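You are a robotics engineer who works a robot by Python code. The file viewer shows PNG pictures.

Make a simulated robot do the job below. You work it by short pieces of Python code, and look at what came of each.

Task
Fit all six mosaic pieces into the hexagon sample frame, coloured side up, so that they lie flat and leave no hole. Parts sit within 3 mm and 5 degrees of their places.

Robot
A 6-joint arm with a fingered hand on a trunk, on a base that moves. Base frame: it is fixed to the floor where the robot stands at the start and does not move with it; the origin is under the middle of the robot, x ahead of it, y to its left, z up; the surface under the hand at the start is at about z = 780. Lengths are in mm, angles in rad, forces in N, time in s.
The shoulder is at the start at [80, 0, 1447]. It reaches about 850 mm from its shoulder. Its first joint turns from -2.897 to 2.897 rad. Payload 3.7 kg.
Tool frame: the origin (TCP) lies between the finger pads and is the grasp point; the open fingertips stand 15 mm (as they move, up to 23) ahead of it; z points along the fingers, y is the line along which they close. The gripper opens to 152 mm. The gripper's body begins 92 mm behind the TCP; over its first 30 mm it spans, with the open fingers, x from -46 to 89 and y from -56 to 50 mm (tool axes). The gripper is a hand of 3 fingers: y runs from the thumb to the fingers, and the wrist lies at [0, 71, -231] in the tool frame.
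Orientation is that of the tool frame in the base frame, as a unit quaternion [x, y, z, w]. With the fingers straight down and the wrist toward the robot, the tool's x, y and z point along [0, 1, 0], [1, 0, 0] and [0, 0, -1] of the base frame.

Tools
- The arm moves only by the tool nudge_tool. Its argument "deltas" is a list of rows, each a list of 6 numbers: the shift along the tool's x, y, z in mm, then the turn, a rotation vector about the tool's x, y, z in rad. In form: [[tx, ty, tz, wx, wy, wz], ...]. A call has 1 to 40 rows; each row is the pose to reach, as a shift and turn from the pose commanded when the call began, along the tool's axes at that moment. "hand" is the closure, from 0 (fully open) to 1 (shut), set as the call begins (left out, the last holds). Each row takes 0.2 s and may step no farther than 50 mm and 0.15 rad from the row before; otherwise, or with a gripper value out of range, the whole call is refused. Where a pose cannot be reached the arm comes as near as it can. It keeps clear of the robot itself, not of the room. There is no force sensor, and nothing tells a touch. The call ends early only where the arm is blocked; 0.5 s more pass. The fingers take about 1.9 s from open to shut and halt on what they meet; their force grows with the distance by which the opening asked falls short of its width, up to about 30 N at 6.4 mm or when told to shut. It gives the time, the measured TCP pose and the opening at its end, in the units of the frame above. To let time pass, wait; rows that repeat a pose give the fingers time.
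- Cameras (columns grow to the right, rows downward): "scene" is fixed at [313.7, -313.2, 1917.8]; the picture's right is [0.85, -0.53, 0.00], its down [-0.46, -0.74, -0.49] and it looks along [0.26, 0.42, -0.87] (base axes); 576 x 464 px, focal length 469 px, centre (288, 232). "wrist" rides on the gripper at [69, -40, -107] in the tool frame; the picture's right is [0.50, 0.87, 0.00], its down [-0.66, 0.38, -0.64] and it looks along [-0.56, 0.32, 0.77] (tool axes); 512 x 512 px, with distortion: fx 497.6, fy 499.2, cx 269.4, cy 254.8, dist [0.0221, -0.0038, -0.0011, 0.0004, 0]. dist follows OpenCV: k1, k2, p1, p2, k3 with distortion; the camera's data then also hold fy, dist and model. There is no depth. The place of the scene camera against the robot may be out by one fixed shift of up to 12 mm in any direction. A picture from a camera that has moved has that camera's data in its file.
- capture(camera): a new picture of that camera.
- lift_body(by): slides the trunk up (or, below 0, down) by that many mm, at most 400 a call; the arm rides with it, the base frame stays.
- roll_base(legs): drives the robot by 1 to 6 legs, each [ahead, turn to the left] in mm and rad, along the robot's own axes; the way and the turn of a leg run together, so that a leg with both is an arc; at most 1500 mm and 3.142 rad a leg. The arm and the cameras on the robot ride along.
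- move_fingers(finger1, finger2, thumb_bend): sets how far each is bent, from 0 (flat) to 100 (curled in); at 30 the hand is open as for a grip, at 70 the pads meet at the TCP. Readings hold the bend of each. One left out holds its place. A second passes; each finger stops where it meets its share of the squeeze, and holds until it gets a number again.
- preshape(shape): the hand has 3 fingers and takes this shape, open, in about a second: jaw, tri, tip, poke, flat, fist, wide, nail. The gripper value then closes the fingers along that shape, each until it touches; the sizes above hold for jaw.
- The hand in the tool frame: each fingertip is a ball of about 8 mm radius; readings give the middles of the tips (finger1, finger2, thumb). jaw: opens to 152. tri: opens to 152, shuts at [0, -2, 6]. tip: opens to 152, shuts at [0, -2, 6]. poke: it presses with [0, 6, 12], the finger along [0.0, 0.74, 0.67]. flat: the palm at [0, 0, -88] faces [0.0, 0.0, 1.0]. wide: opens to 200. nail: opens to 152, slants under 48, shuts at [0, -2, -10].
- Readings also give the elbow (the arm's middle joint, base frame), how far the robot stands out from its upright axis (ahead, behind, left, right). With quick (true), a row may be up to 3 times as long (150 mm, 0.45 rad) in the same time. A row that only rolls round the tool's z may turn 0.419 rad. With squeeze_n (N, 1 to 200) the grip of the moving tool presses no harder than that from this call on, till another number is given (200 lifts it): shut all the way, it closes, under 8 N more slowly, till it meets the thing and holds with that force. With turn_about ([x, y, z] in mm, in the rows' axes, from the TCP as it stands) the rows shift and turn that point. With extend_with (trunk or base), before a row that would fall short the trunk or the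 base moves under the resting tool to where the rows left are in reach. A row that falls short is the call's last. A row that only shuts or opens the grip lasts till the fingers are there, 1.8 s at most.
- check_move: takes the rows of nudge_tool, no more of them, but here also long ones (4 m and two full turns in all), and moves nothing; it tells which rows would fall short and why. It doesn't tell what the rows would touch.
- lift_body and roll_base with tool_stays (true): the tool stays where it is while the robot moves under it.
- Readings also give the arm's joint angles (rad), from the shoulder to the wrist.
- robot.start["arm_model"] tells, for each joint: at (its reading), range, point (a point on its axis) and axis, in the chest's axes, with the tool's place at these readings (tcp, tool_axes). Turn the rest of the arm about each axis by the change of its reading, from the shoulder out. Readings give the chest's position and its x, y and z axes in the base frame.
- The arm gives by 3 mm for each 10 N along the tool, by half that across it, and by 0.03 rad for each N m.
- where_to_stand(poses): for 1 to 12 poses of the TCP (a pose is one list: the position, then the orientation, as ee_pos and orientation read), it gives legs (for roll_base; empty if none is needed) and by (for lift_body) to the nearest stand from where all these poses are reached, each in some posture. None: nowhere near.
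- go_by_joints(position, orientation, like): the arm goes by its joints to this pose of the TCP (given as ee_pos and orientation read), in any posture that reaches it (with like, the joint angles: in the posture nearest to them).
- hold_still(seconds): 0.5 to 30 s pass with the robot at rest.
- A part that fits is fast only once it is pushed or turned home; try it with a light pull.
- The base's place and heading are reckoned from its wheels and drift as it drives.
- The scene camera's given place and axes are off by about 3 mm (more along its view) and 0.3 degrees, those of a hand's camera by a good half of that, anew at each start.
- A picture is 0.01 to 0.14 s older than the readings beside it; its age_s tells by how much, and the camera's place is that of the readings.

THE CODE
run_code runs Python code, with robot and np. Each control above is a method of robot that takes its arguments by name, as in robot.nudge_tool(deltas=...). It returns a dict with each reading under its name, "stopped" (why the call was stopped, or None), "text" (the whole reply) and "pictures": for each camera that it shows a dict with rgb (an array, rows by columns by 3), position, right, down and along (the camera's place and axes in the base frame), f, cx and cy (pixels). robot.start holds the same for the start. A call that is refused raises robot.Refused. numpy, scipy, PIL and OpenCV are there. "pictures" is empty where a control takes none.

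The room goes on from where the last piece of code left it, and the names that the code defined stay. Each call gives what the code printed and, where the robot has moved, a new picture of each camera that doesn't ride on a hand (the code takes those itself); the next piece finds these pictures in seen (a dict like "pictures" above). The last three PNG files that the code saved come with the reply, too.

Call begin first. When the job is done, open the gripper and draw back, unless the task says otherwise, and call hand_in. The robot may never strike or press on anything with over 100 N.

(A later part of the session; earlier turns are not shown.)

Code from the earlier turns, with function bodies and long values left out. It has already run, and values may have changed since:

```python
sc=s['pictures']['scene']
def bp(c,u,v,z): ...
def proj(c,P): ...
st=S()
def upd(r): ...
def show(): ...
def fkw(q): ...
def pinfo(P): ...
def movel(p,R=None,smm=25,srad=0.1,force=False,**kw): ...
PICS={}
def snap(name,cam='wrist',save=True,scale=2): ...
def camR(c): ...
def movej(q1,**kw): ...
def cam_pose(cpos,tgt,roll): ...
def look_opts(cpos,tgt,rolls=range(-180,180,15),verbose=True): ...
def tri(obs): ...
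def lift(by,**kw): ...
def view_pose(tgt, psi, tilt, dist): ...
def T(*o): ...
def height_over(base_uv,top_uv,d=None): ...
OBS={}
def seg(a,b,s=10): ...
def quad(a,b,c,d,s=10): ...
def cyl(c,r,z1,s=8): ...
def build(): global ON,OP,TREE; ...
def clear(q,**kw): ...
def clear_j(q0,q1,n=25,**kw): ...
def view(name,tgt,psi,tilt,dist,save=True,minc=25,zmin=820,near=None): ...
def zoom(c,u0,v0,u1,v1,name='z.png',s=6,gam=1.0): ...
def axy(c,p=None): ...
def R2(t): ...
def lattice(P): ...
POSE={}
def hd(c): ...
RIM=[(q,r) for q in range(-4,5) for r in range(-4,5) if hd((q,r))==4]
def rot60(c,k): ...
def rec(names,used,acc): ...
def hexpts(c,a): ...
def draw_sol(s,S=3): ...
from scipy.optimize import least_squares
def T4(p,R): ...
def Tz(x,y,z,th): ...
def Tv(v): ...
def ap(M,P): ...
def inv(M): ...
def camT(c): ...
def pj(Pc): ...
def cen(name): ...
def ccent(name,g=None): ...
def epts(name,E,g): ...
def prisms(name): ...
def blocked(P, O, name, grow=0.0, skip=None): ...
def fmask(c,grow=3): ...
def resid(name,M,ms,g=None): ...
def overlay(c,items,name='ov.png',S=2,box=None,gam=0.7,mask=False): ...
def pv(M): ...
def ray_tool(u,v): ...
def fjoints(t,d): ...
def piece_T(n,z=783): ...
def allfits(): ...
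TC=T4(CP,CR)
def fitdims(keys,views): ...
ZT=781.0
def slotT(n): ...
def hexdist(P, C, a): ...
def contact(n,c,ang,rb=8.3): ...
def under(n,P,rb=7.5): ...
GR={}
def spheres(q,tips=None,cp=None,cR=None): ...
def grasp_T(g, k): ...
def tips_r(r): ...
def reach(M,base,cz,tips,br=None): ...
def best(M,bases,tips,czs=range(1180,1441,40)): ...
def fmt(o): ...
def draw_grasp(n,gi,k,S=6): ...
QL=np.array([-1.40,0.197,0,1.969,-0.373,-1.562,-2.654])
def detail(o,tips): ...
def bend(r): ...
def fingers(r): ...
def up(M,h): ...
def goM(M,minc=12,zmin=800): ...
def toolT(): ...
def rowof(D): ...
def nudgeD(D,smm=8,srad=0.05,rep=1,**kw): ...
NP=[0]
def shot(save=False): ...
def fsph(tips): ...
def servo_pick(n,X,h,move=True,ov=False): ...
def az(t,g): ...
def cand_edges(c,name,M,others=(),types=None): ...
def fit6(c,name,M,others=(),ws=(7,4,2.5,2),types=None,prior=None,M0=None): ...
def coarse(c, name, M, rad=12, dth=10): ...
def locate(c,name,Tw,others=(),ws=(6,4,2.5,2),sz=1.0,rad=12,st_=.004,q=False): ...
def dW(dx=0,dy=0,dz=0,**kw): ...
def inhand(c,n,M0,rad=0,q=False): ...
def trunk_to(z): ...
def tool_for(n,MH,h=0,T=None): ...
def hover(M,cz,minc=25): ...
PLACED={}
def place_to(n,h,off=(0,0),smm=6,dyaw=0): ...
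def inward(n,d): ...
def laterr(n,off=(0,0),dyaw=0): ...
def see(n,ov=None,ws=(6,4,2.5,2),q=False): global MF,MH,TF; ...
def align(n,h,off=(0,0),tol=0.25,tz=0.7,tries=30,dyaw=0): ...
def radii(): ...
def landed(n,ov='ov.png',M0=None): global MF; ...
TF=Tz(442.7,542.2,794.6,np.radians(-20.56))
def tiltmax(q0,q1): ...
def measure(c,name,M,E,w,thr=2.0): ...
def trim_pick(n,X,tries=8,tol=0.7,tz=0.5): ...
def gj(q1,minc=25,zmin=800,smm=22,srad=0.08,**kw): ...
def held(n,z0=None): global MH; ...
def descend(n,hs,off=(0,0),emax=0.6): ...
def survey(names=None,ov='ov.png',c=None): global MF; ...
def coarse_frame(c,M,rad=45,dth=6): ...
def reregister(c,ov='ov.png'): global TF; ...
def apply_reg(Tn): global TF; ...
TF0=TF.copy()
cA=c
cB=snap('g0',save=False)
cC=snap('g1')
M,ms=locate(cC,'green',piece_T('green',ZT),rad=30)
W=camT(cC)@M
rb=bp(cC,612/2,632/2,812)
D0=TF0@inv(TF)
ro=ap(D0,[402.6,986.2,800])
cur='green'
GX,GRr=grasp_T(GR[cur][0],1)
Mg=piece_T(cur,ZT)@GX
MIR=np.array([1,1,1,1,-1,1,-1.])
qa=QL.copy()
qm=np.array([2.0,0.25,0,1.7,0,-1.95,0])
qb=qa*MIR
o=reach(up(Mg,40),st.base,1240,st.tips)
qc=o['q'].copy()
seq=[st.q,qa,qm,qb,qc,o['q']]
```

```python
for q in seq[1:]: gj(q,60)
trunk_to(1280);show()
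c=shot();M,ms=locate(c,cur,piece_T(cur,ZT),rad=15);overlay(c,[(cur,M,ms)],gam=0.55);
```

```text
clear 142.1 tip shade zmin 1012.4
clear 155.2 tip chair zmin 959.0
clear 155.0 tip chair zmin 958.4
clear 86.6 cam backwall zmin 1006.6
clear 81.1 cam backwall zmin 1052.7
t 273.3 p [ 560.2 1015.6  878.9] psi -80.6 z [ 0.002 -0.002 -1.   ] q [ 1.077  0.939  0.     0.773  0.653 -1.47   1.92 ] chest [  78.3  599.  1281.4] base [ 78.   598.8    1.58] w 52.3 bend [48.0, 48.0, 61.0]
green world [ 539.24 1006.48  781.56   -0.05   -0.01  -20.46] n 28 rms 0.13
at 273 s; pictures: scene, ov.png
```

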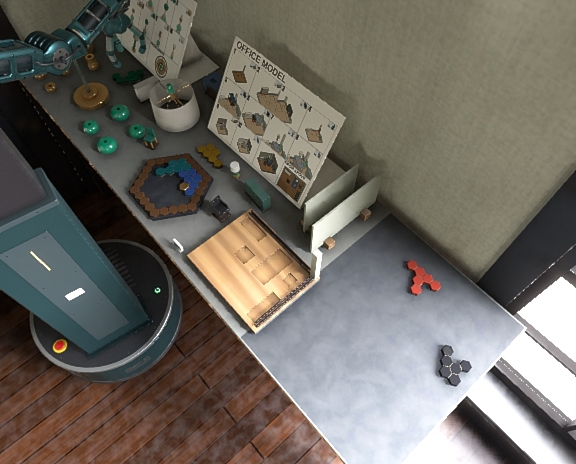

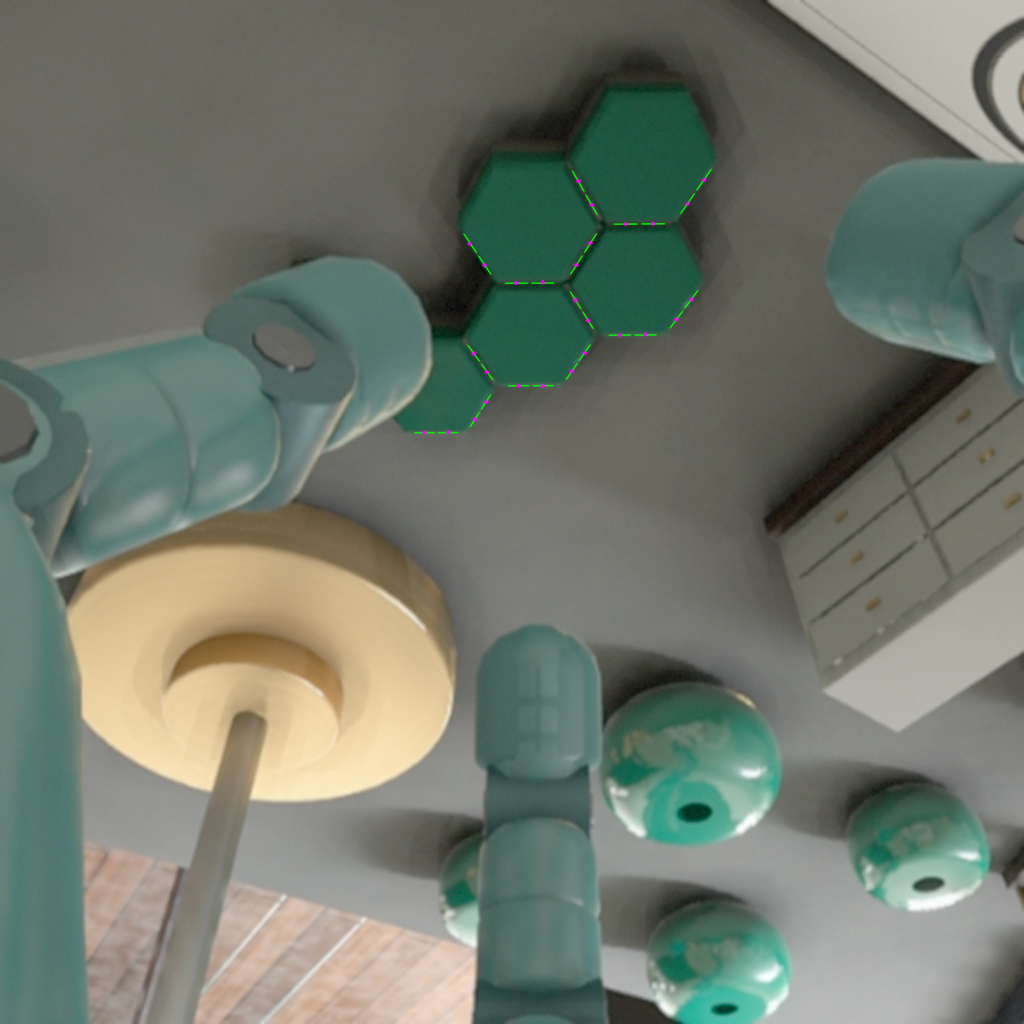

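```python
W=camT(c)@M;POSE[cur]=np.array([W[0,3],W[1,3],np.arctan2(W[1,0],W[0,0])])
a=bp(c,768/2,2/2,783);b=bp(c,975/2,158/2,783);print(a,b)
tp=ap(W@GX,tips_r(GRr+3.5));print(tp)
d=(b-a)/np.linalg.norm(b-a);nrm=np.array([-d[1],d[0],0]);print('tip to sign foot',abs((tp[0]-a)@nrm))
trunk_to(1235);servo_pick(cur,GX,20);c,M,ms=servo_pick(cur,GX,20,False,False);overlay(c,[(cur,M,ms)],gam=0.55);print(radii())
```

```text
[ 611.317 1002.609  783.   ] [618.267 947.793 783.   ]
[[ 600.254  995.721  794.119]
 [ 514.681  981.343  794.035]
 [ 549.323 1037.002  794.078]]
tip to sign foot 11.84097540798811
green world [ 540.52 1006.35  781.68   -0.05   -0.07  -20.43] n 29 rms 0.17
  tool off target (piece frame): [ 4.82  3.97 33.81] rot deg [-0.26 -0.12 -0.24]
green world [ 540.25 1006.53  781.73   -0.16   -0.06  -20.54] n 30 rms 0.21
  tool off target (piece frame): [-0.88 -0.3  19.78] rot deg [-0.26 -0.05 -0.16]
[50.567 51.124 25.6  ]
at 275 s; pictures: scene, ov.png
```

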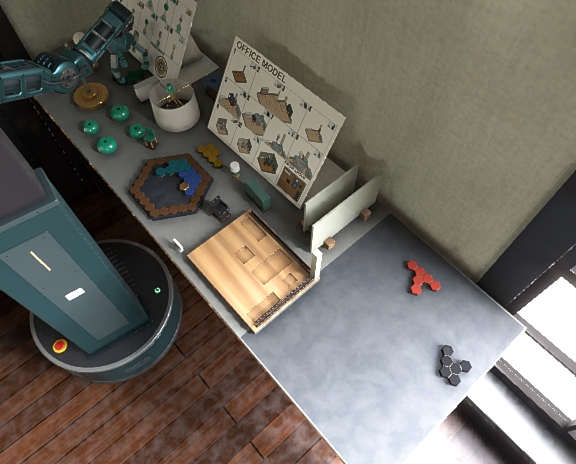

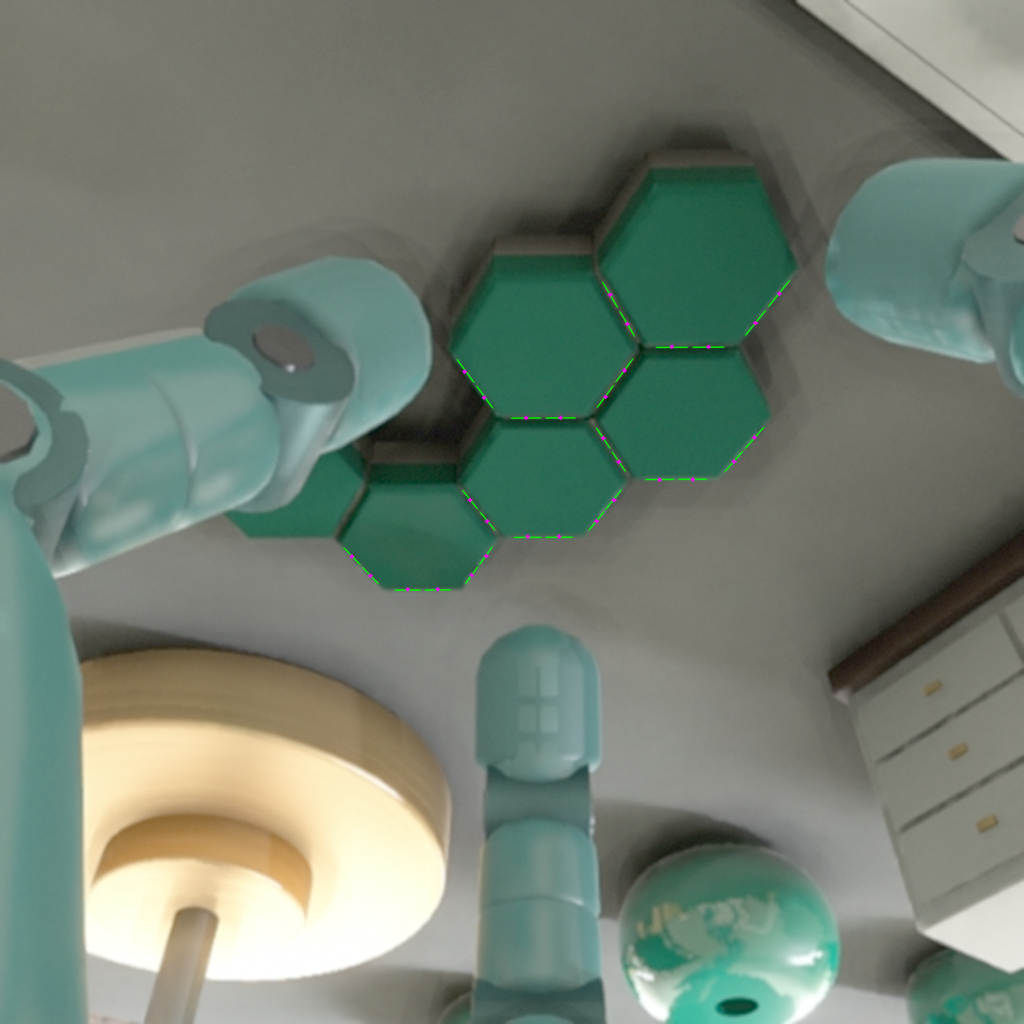

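```python
fingers([48,50,24.5])
servo_pick(cur,GX,8);servo_pick(cur,GX,1);MH=trim_pick(cur,GX)
c,M,ms=servo_pick(cur,GX,0,False,False);overlay(c,[(cur,M,ms)],gam=0.55);print(radii())
```

```text
radii [48.7 51.1 25.6] asked [48.  50.  24.5] z [6.  6.2 5.5]
green world [ 540.29 1006.62  781.91   -0.15   -0.08  -20.51] n 30 rms 0.17
  tool off target (piece frame): [-0.97 -0.55 19.32] rot deg [-0.29 -0.05 -0.19]
green world [ 539.54 1006.01  781.5    -0.09   -0.1   -20.7 ] n 34 rms 0.19
  tool off target (piece frame): [0.36 0.57 8.11] rot deg [0.24 0.33 0.44]
[ 0.4 -0.7  0.6] [0.9 0.4 1. ] [ 0.   0.9 -0. ] [-0.4 -0.4 -0.5] ok
green world [ 539.83 1006.49  781.53   -0.08   -0.23  -20.46] n 33 rms 0.20
  tool off target (piece frame): [-0.36 -0.43 -0.45] rot deg [ 0.04 -0.18 -0.22]
[48.722 51.124 25.6  ]
at 279 s; pictures: scene, ov.png
```

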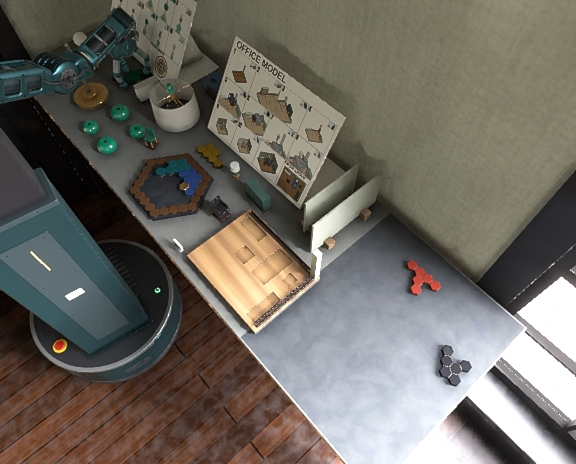

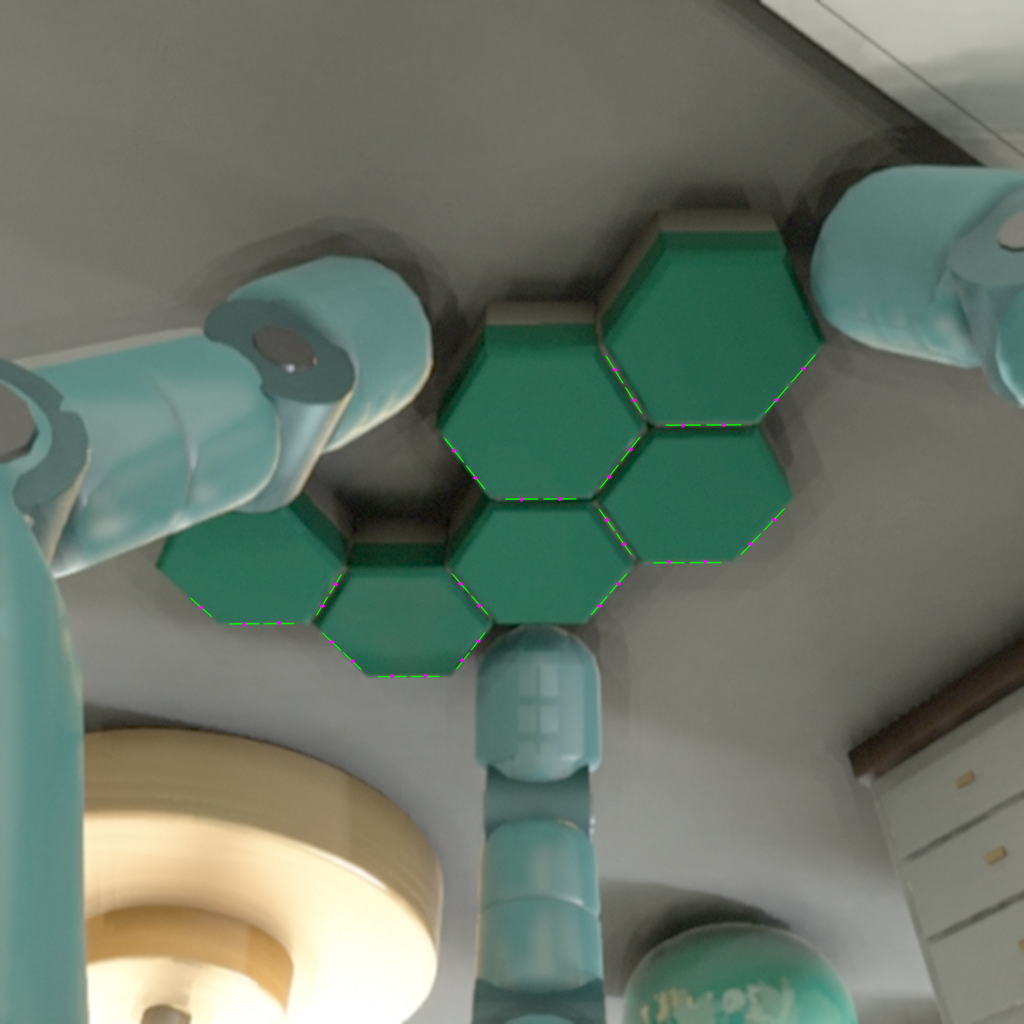

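```python
upd(robot.nudge_tool(deltas=[[0,0,0,0,0,0]],squeeze_n=15))
fingers(GRr-0.5)
fingers(GRr-[8,8,4]);upd(robot.hold_still(seconds=0.5));c=shot();MH,ms=inhand(c,cur,MH,6);print(pv(GX))
lift(8);held(cur);upd(robot.hold_still(seconds=2));held(cur)
print('tips in piece',ap(inv(MH)@inv(TC),st.tips).round(1))
c=shot();M,ms=inhand(c,cur,MH);overlay(c,[(cur,M,ms)],gam=0.55);
```

```text
radii [47.9 46.4 21.8] asked [46.1 46.1 20.1] z [6.1 6.4 5.9]
radii [45.7 43.6 17.8] asked [38.6 38.6 16.6] z [6.8 7.2 6.8]
tool in piece [10.8  11.24 18.42  0.2  -0.12 29.72] n 26 rms 0.15 radii [45.7 43.6 17.8] [6.8 7.2 6.8]
[10.83 11.26 18.5   0.    0.   30.  ]
tool in piece [10.77 11.32 18.52  0.32 -0.36 29.71] n 30 rms 0.13 radii [45.7 43.6 17.8] [6.8 7.2 6.8]
tool in piece [10.78 11.33 18.55  0.33 -0.35 29.69] n 30 rms 0.15 radii [45.7 43.6 17.8] [6.8 7.2 6.8]
tips in piece [[ 56.5  10.4  12. ]
 [-11.5 -26.2  11.5]
 [  2.2  26.9  11.6]]
tool in piece [10.76 11.32 18.51  0.33 -0.38 29.72] n 30 rms 0.14 radii [45.7 43.6 17.8] [6.8 7.2 6.8]
at 285 s; pictures: scene, ov.png
```

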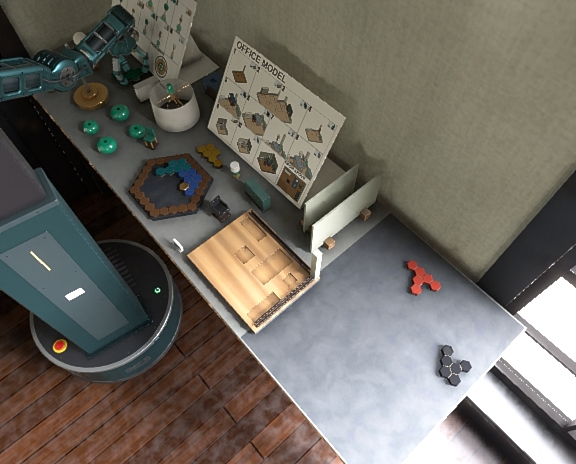

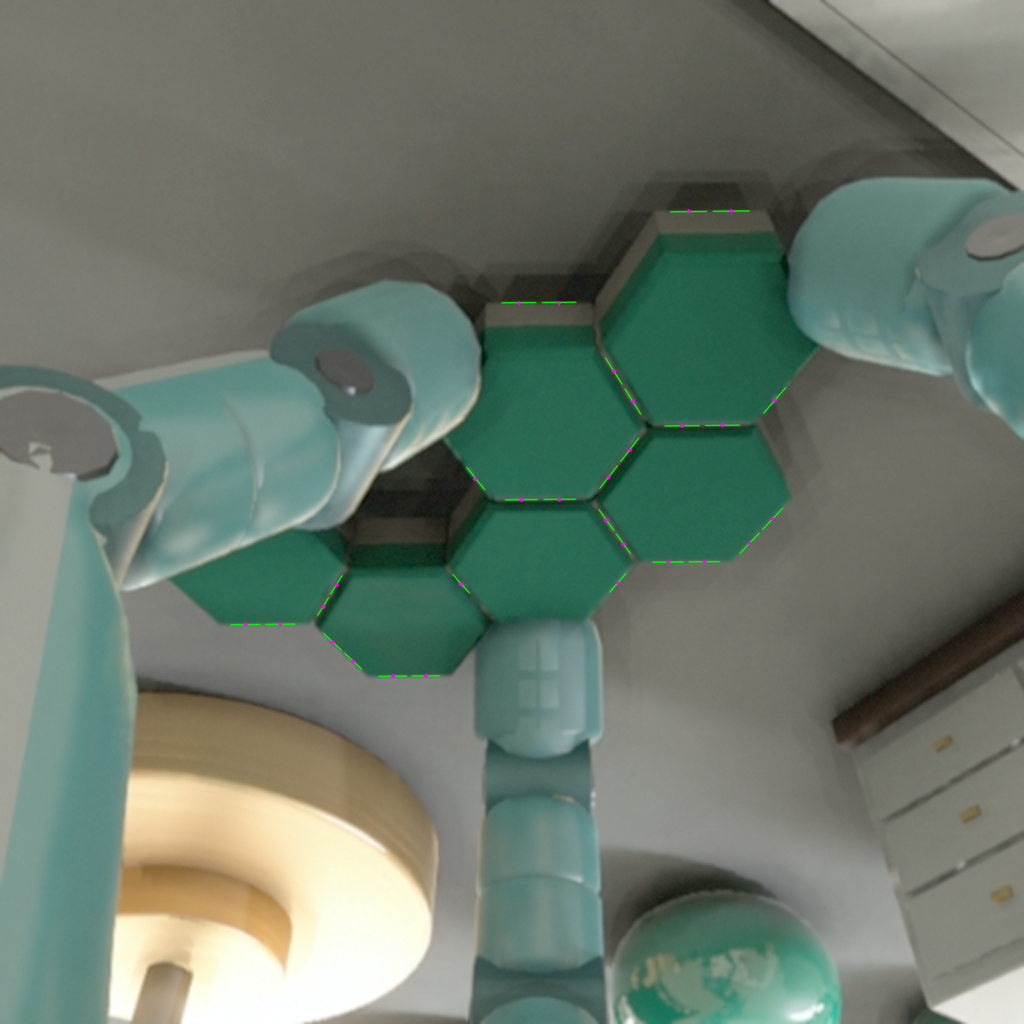

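```python
trunk_to(1470);held(cur)
q=QL*MIR;q[0]=1.9
q1=st.q.copy();q1[0]=1.6
gj(q1,50);gj(q,50);held(cur)
Mt=tool_for(cur,MH)
for by in (760,800,840,880):
    base=(78-(by-600)*0.009,by,1.58);o=best(Mt,[base],st.tips,range(1220,1441,20));print(fmt(o),detail(o,st.tips) if o else '')
```

```text
tool in piece [10.71 11.34 18.55  0.4  -0.63 29.76] n 36 rms 0.26 radii [45.7 43.6 17.8] [6.8 7.2 6.8]
clear 87.1 cam backwall zmin 1021.2
clear 89.5 cam backwall zmin 1000.8
tool in piece [10.5  11.24 18.74  0.45  0.08 29.71] n 35 rms 0.13 radii [45.7 43.6 17.8] [6.8 7.2 6.8]
rp -164 m 0.32 el 1.09 cl  98 cz 1440 base [76.56, 760.0, 1.58] upper:rod 271 fore:gchair 185 wrist:gchair 112 palm:gchair 98 cam:chair 125 finger:gchair 62 tip:gchair 77
rp -160 m 0.46 el 0.92 cl  98 cz 1440 base [76.2, 800.0, 1.58] upper:rod 260 fore:gchair 185 wrist:gchair 112 palm:gchair 98 cam:chair 125 finger:gchair 62 tip:gchair 77
rp -157 m 0.44 el 0.83 cl  98 cz 1420 base [75.84, 840.0, 1.58] upper:rod 244 fore:gchair 185 wrist:gchair 112 palm:gchair 98 cam:chair 125 finger:gchair 62 tip:gchair 77
rp -154 m 0.39 el 0.69 cl  98 cz 1400 base [75.48, 880.0, 1.58] upper:rod 235 fore:gchair 185 wrist:gchair 112 palm:gchair 98 cam:chair 125 finger:gchair 62 tip:gchair 77
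at 294 s; pictures: scene
```

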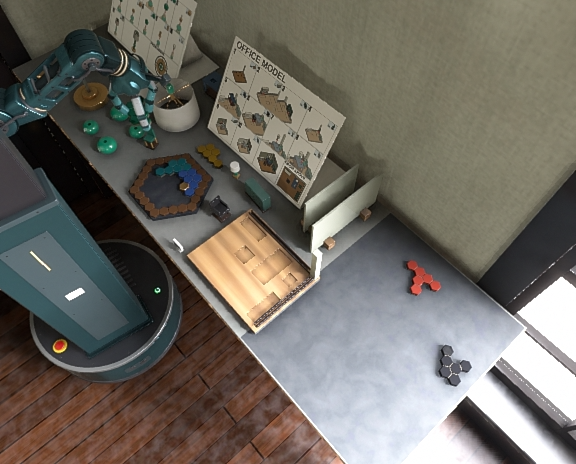

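```python
q=st.q.copy();q[0]=2.1;gj(q)
upd(robot.roll_base(legs=[[200,0]]));show();held(cur)
Mt=tool_for(cur,MH)
o=reach(up(Mt,70),st.base,1430,st.tips);print(fmt(o));gj(o['q']);trunk_to(1430)
c=shot();MH,ms=inhand(c,cur,MH)
M=coarse_frame(c,inv(camT(c))@TF,20,3)
MF,msf=locate(c,'frame',camT(c)@M,[(cur,MH)]+[(k,M@P) for k,P in PLACED.items()],sz=2);overlay(c,[(cur,MH,ms),('frame',MF,msf)]);print(pv(TF))
```

```text
clear 179.8 tip gchair zmin 1014.3
t 297.3 p [ 440.9  715.2 1028.4] psi -175.4 z [-0.003 -0.003 -1.   ] q [ 2.1    0.202  0.     1.957  0.374 -1.559  2.648] chest [  77.4  801.2 1469.5] base [ 78.6   800.4     1.572] w 41.9 bend [51.0, 51.0, 65.0]
tool in piece [10.47 11.27 18.76  0.51  0.08 29.82] n 40 rms 0.18 radii [45.7 43.6 17.8] [6.8 7.2 6.8]
rp -160 m 0.32 el 1.34 cl 144 cz 1430 base [78.6, 800.4, 1.57]
clear 97.9 tip gchair zmin 905.9
tool in piece [10.57 11.53 19.2   0.9  -0.15 29.91] n 35 rms 0.12 radii [45.7 43.6 17.8] [6.8 7.2 6.8]
frame world [460.08 521.53 795.85  -0.02  -0.14 -22.1 ] n 45 rms 0.20
[461.23 526.51 793.78   0.     0.   -22.11]
at 300 s; pictures: scene, ov.png
```

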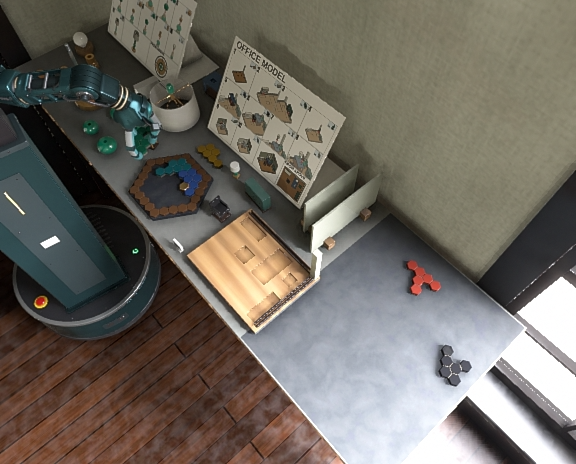

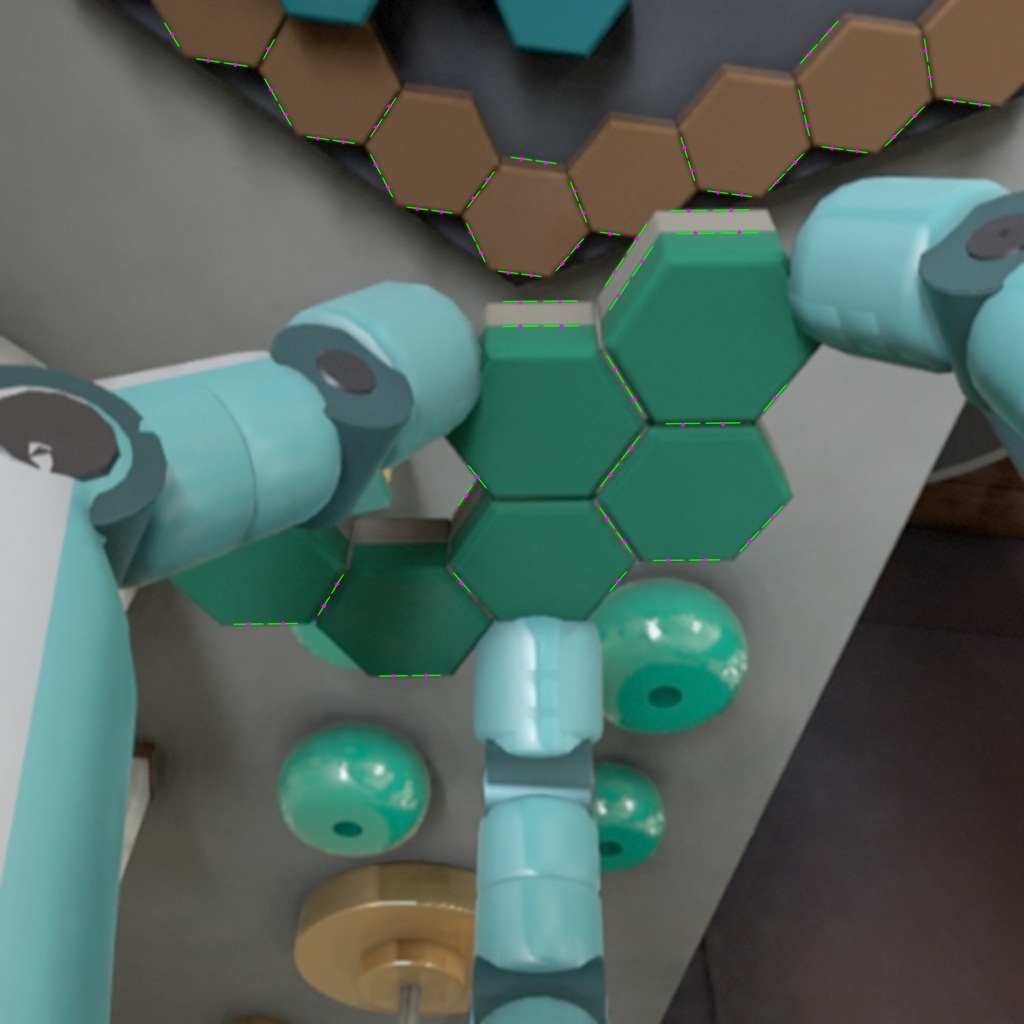

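```python
W=camT(c)@MF;apply_reg(Tz(W[0,3],W[1,3],795.3,np.arctan2(W[1,0],W[0,0])))
place_to(cur,35);see(cur,'ov0.png')
align(cur,17,(0,0),tol=0.25,tries=20);see(cur,'ov.png')
```

```text
shift at frame [-1.1 -5.   1.5] turn 0.01
err [-6.35 50.17 99.07] tilt,yaw [1.16 0.05 7.76] | n 35 45 rms 0.18 frame [460.14 521.61 795.91 -22.08] hand [10.58 11.54 19.2   0.87 -0.19 29.88]
55.06/98.4/1.6  55.07/98.4/1.6  55.00/98.5/1.6  55.03/98.5/1.5  55.00/98.5/1.6  55.07/98.4/1.6  55.05/98.5/1.6  55.06/98.4/1.6  55.01/98.5/1.6  55.03/98.5/1.5  55.06/98.4/1.6  55.01/98.5/1.6  55.08/98.4/1.5  55.09/98.3/1.6  55.08/98.4/1.5  55.04/98.5/1.5  55.07/98.4/1.6  55.03/98.4/1.6  55.04/98.4/1.6  55.03/98.4/1.5  NOT aligned
err [-6.41 50.18 99.09] tilt,yaw [1.16 0.1  7.75] | n 35 45 rms 0.18 frame [460.08 521.61 795.9  -22.08] hand [10.59 11.55 19.26  0.87 -0.1  29.88]
at 307 s; pictures: scene, ov0.png, ov.png
```

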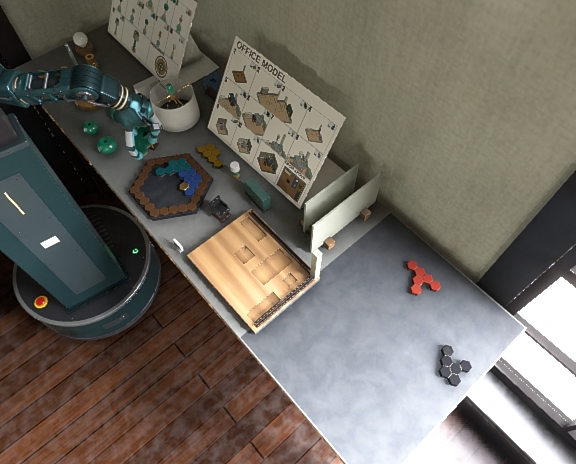

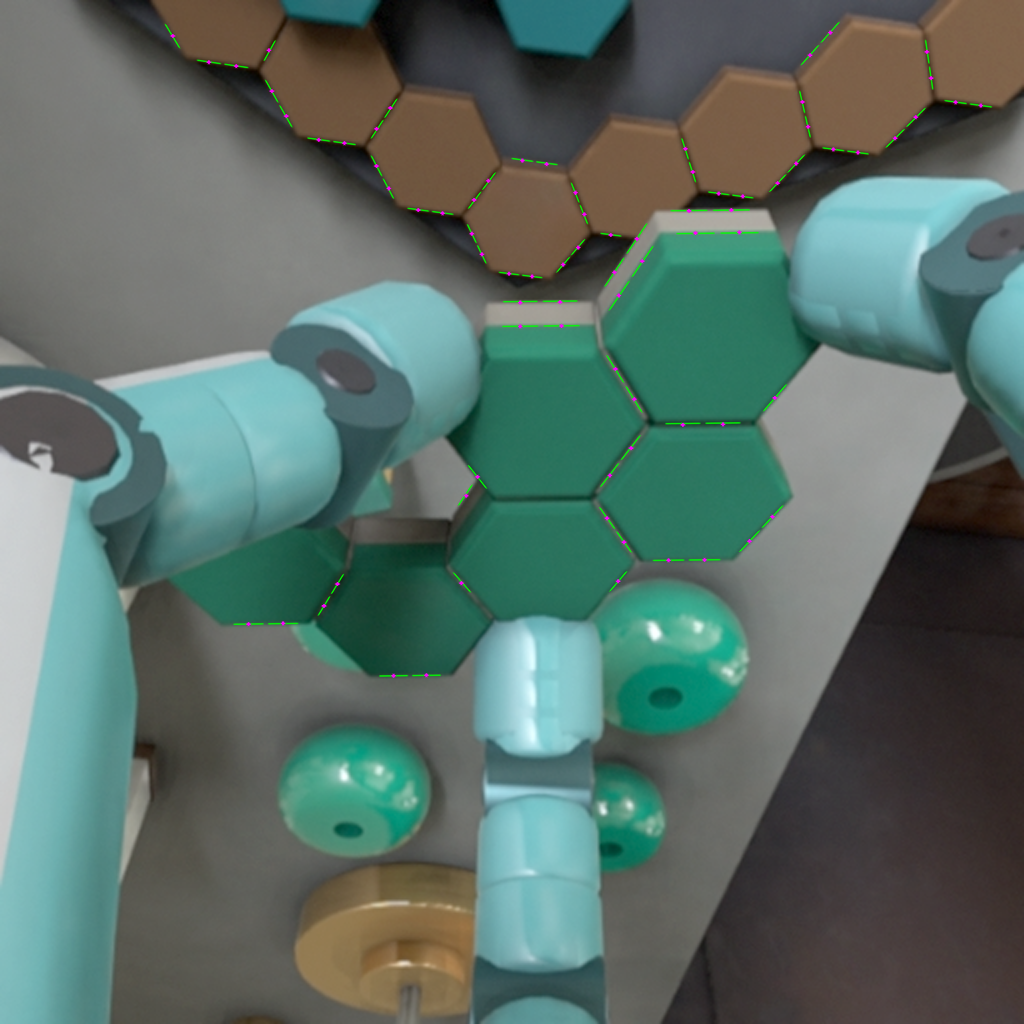

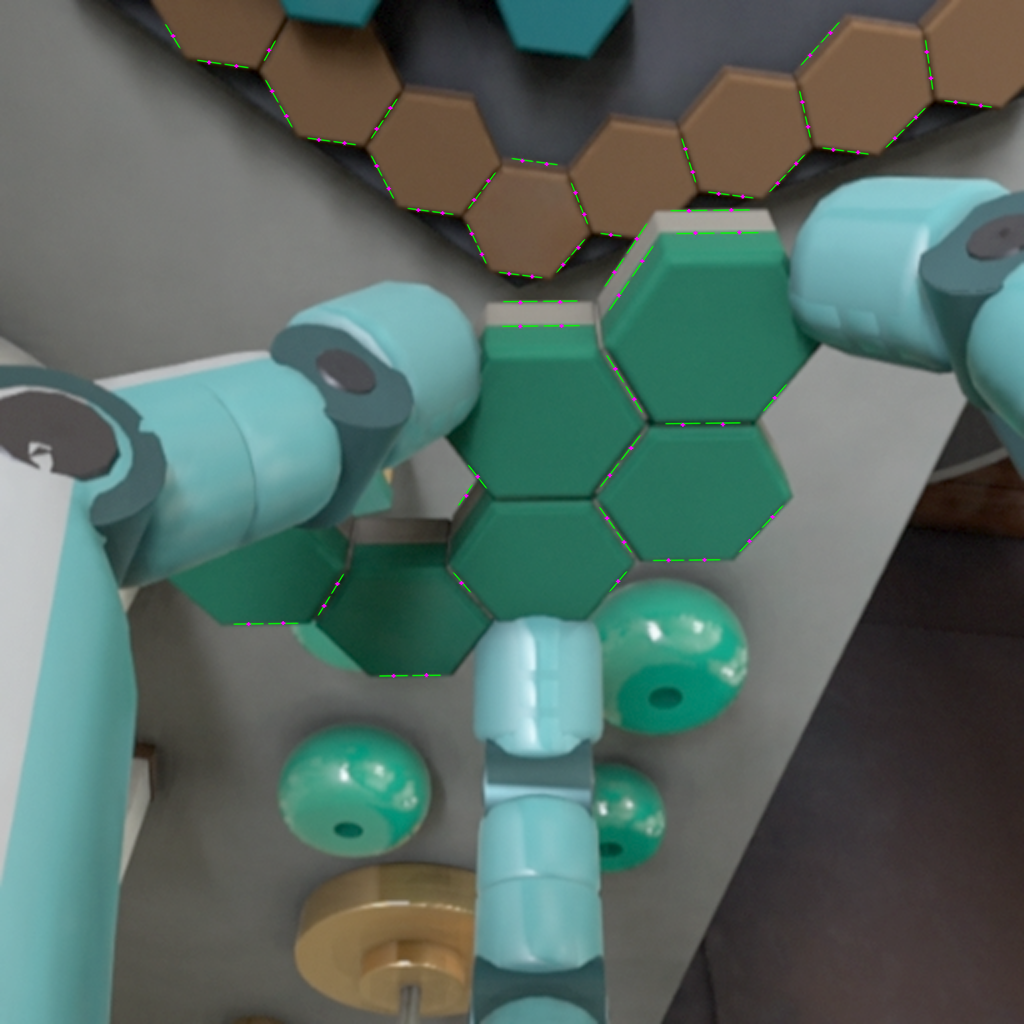

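```python
print(st.r['text']);print(o['q'])
goal=MF@Tz(0,0,60,0)@slotT(cur);v=rowof(TC@goal@inv(MH)@inv(TC))
print(robot.check_move(deltas=[(v*(i+1)/5).tolist() for i in range(5)])['text'])
```

```text
time: 306.5
ee_pos: [447.5, 604.1, 912.3]
orientation: [-0.613, 0.79, 0.0, 0.002]
gripper_width: 41.9
shape: fingers
bend: [51.0, 51.0, 65.0]
fingertips: [[39.3, 23.4, 6.8], [-37.9, 21.5, 7.2], [0.2, -17.8, 6.8]]
joint angles: [2.281, 0.298, 0.0, 1.513, 0.314, -1.182, 2.663]
elbow: [178.8, 791.4, 1117.6]
out of reach, approached as far as the arm can: row 1 (row 1: the arm would meet the robot's body; short by 6.0 mm and 0.0 rad)
joints allow a turn about the tool's z of: [0.175, 0.0]
trunk travel left (down, up): [-790.0, 50.0]
robot x, y, heading: [78.6, 800.4, 1.572]
stands out: [268.0, 301.0, 304.0, 434.0]
chest position: [76.0, 797.7, 1431.1]
chest axes: [[-0.0037, 1.0, 0.0001], [-1.0, -0.0037, 0.0002], [0.0002, -0.0001, 1.0]]
[ 2.354  0.34   0.     1.339  0.282 -1.039  2.682]
would fall short: row 1, 2, 3, 4, 5 (row 1: the arm would meet the robot's body; short by 13.0 mm and 0.035 rad; no clear posture reaches the last pose from here; it does with the base -100.0 mm ahead and 0.0 to the left; it does with the tool turned by [-0.244, 0.105, 0.0] rad about the base axes; with extend_with the robot looks for a place from which the rows are in reach)
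fingertips at the last pose, as now bent (base frame): [[396.0, 528.0, 869.0], [426.0, 599.0, 868.0], [449.0, 549.0, 868.0]]
at 307 s; pictures: scene
```

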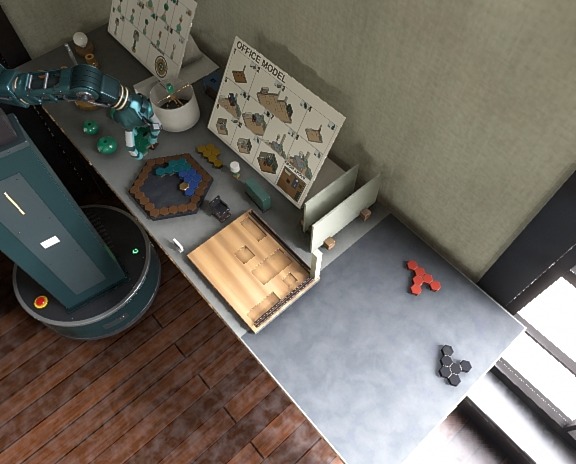

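```python
_upd=upd
def upd(r):
    _upd(r)
    for l in r['text'].split('\n'):
        if 'out of reach' in l or 'blocked' in l or 'bump' in l: raise Exception(l)
    return r
trunk_to(1470)
q=st.q.copy();q[0]=2.05;gj(q)
upd(robot.roll_base(legs=[[0,-0.39]]));show();held(cur)
Mt=tool_for(cur,MH)
o=reach(up(Mt,70),st.base,1430,st.tips);print(fmt(o),o['q']);gj(o['q']);trunk_to(1430)
def reloc_held(n):
    global MH,MF
    c=shot();MH,ms=inhand(c,n,MH)
    M=coarse_frame(c,inv(camT(c))@TF,20,3)
    MF,msf=locate(c,'frame',camT(c)@M,[(n,MH)]+[(k,M@P) for k,P in PLACED.items()],sz=2);overlay(c,[(n,MH,ms),('frame',MF,msf)]);print(pv(TF))
    W=camT(c)@MF;return Tz(W[0,3],W[1,3],(W[2,3]+795)/2,np.arctan2(W[1,0],W[0,0]))
Tn=reloc_held(cur)
```

```text
clear 69.5 tip shade zmin 935.5
t 310.7 p [430.7 542.5 950.8] psi 156.3 z [ 0.002  0.004 -1.   ] q [ 2.051  0.302  0.     1.513  0.311 -1.187  2.669] chest [  77.4  799.5 1467.7] base [ 74.9   798.2     1.186] w 41.9 bend [50.0, 51.0, 65.0]
tool in piece [10.58 11.56 19.24  1.12 -0.27 29.96] n 35 rms 0.14 radii [45.7 43.6 17.8] [6.8 7.2 6.8]
rp -158 m 0.35 el 1.44 cl 145 cz 1430 base [74.9, 798.2, 1.19] [ 2.007  0.278  0.     1.443  0.292 -1.098  2.652]
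clear 101.1 tip gchair zmin 905.8
tool in piece [10.56 11.46 19.04  0.95 -0.42 29.95] n 37 rms 0.14 radii [45.7 43.6 17.8] [6.8 7.2 6.8]
frame world [462.82 522.61 794.89  -0.06   0.04 -21.75] n 12 rms 0.28
[460.08 521.53 795.3    0.     0.   -22.1 ]
at 313 s; pictures: scene, ov.png
```

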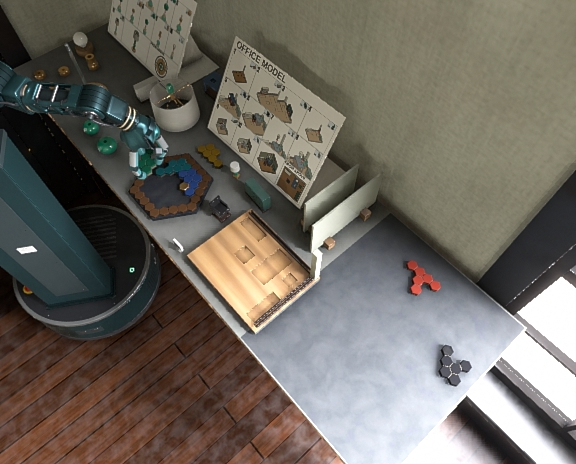

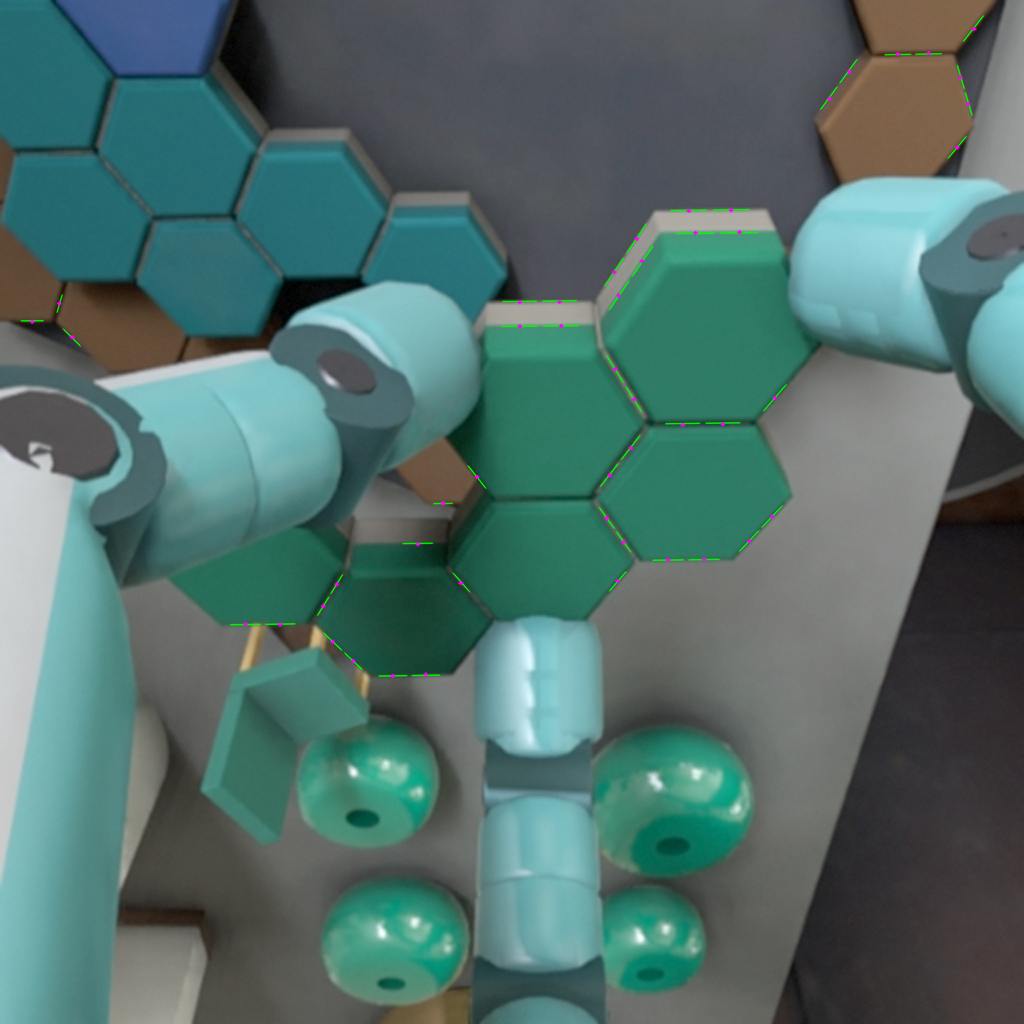

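```python
def fit_group(c,M,held_=None,ws=(6,4,2.5,2),prior=np.array([8,8,1,.004,.004,.15]),wp_=0.6):
    M0=M;objs=dict(frame=np.eye(4),**PLACED)
    for w in ws:
        MS={}
        for n,P in objs.items():
            oth=[(k,M@Q) for k,Q in objs.items() if k!=n]+([held_] if held_ else [])
            ty=None if n=='frame' else ['to','ti','gs','mid']
            MS[n]=measure(c,n,M@P,cand_edges(c,n,M@P,oth,ty),w)
        def f(v):
            X=M@Tv(v);D=inv(M0)@X
            return np.concatenate([resid(n,X@P,MS[n])*(1 if n=='frame' else wp_) for n,P in objs.items()]+[rowof(D)/prior*0.4])
        def loss(z):
            rho=np.stack([2*(np.sqrt(1+z)-1),(1+z)**-.5,-.5*(1+z)**-1.5]);rho[0,-6:]=z[-6:];rho[1,-6:]=1;rho[2,-6:]=0;return rho
        s=least_squares(f,np.zeros(6),loss=loss,f_scale=0.3*max(1,w/3),x_scale=[1,1,1,.01,.01,.01]);M=M@Tv(s.x)
    return M,[(n,M@P,MS[n]) for n,P in objs.items()]
def see(n,ov=None,ws=(6,4,2.5,2),q=False):
    global MH,MF
    c=shot();MH,ms=inhand(c,n,MH,q=True)
    MF,items=fit_group(c,inv(camT(c))@TF,(n,MH),ws)
    E=inv(slotT(n))@inv(MF)@MH;W=inv(MF)@MH
    if not q: print('err',(W[:3,3]-slotT(n)[:3,3]).round(2),'tilt,yaw',pv(E)[3:],'| n',len(ms[0]),[(len(m[0]),round(float(np.sqrt(np.mean(resid(k,M,m)**2))),2)) for k,M,m in items if len(m[0])],'frame',pv(camT(c)@MF)[[0,1,2,5]],'hand',pv(inv(MH)@inv(TC)))
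    if ov: overlay(c,[(n,MH,ms)]+items,ov)
    return c,E
apply_reg(Tn)
c,E=see(cur);W=camT(c)@MF;apply_reg(Tz(W[0,3],W[1,3],(W[2,3]+795)/2,np.arctan2(W[1,0],W[0,0])))
place_to(cur,35);see(cur,'ov0.png')
align(cur,17,(0,0),tol=0.25,tries=15);see(cur,'ov.png')
```

```text
shift at frame [ 2.7  1.1 -0.4] turn 0.35
err [ 2.03  1.12 71.31] tilt,yaw [-0.24 -0.19 -0.1 ] | n 37 [(12, 0.3), (32, 0.15), (3, 0.88)] frame [462.49 522.51 794.59 -21.88] hand [10.57 11.45 19.01  0.93 -0.43 29.93]
shift at frame [-0.3 -0.1 -0.2] turn -0.14
err [-1.36  0.34 33.39] tilt,yaw [-0.22 -0.19 -0.04] | n 35 [(7, 0.17), (12, 0.22), (2, 0.55)] frame [462.5  522.31 795.38 -21.99] hand [10.56 11.35 18.83  0.69 -0.44 29.85]
1.43/33.2/0.3  0.55/18.4/0.2  1.00/17.7/0.2  0.54/17.1/0.3  0.21/16.4/0.5  aligned
err [ 0.12  0.09 16.6 ] tilt,yaw [-0.42 -0.02  0.09] | n 35 [(4, 0.03), (4, 0.17), (2, 0.26)] frame [461.65 522.17 795.56 -22.01] hand [10.57 11.3  18.75  0.61 -0.34 29.81]
at 317 s; pictures: scene, ov0.png, ov.png
```

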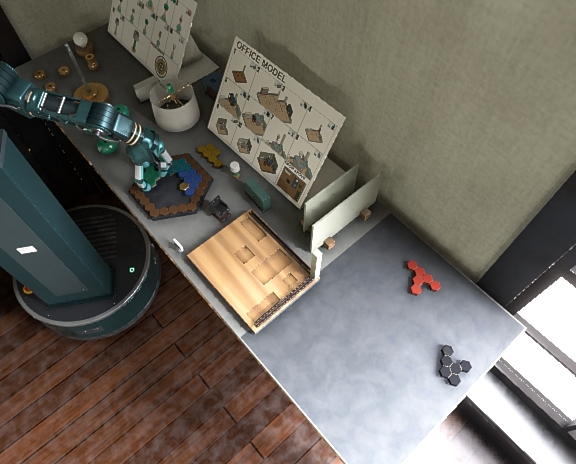

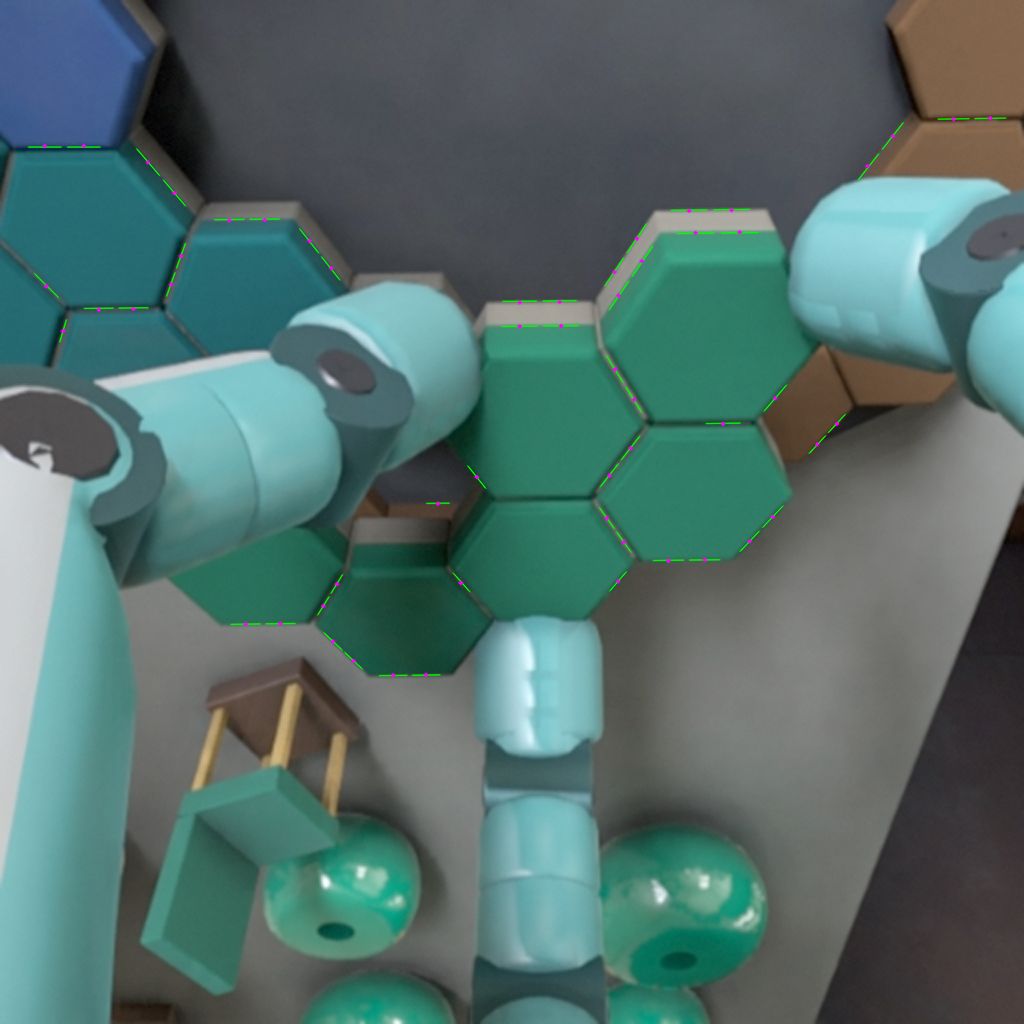

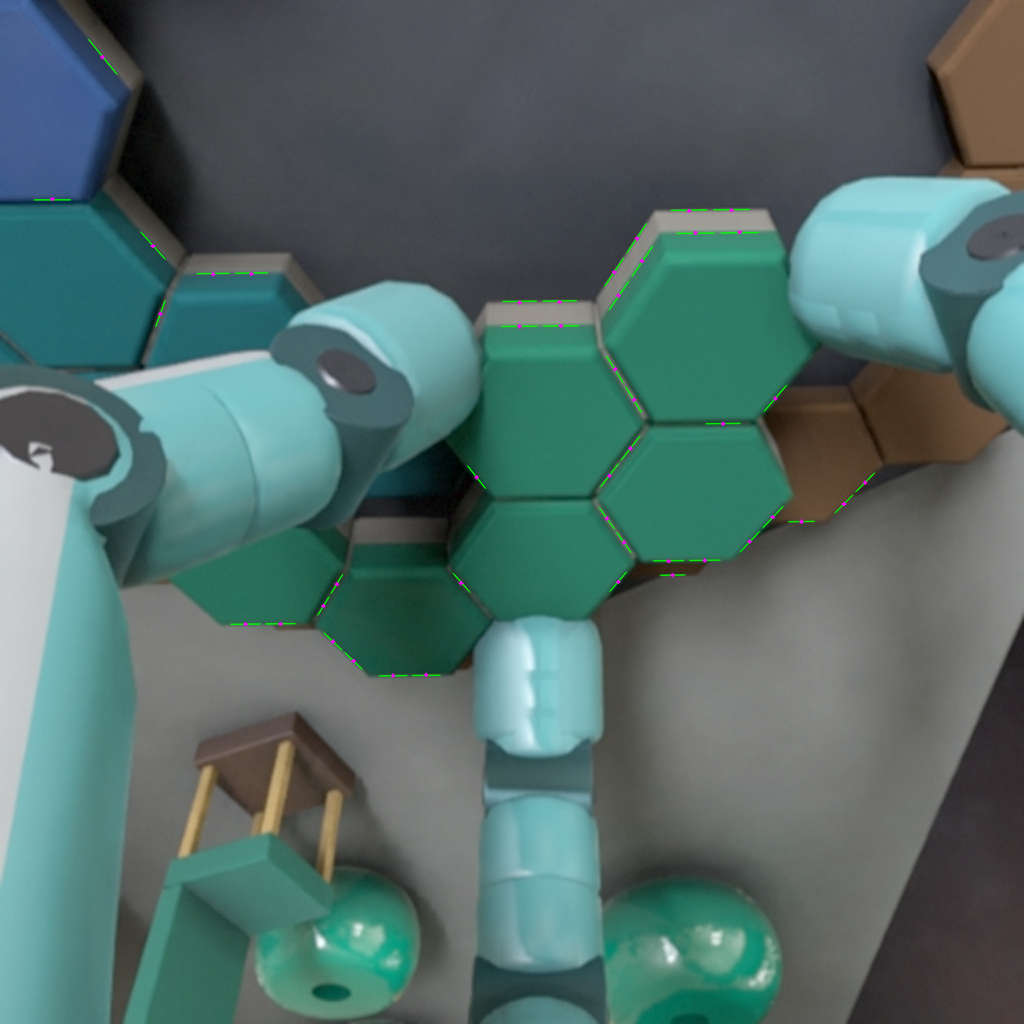

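```python
c=PICS['p%d'%NP[0]];overlay(c,[],'m.png',mask=True)
E=cand_edges(c,'frame',MF);print(len(E),[(RIM[e[0]],e[1],e[2]) for e in E])
```

```text
36 [((-4, 1), 0, 'rb'), ((-4, 1), 0, 'rb'), ((-4, 1), 1, 'rs'), ((-4, 1), 1, 'rs'), ((-4, 1), 2, 'ro'), ((-4, 1), 2, 'ro'), ((-4, 1), 3, 'ro'), ((-4, 1), 3, 'ro'), ((-4, 1), 5, 'rb'), ((-4, 2), 0, 'rb'), ((-4, 2), 0, 'rb'), ((-4, 2), 1, 'rs'), ((-4, 2), 1, 'rs'), ((-4, 2), 2, 'ro'), ((-4, 2), 2, 'ro'), ((-4, 2), 3, 'ro'), ((-4, 2), 3, 'ro'), ((-4, 2), 5, 'rb'), ((-4, 2), 5, 'rb'), ((-4, 3), 0, 'rb'), ((-4, 3), 0, 'rb'), ((-4, 3), 1, 'rs'), ((-4, 3), 3, 'ro'), ((-4, 3), 5, 'rb'), ((-4, 3), 5, 'rb'), ((-4, 4), 0, 'rs'), ((-4, 4), 0, 'rs'), ((-4, 4), 1, 'ro'), ((-4, 4), 1, 'ro'), ((-4, 4), 2, 'ro'), ((-4, 4), 2, 'ro'), ((-4, 4), 5, 'rb'), ((-4, 4), 5, 'rb'), ((-3, 4), 1, 'ro'), ((-3, 4), 2, 'ro'), ((-3, 4), 2, 'ro')]
at 317 s; pictures: m.png
```

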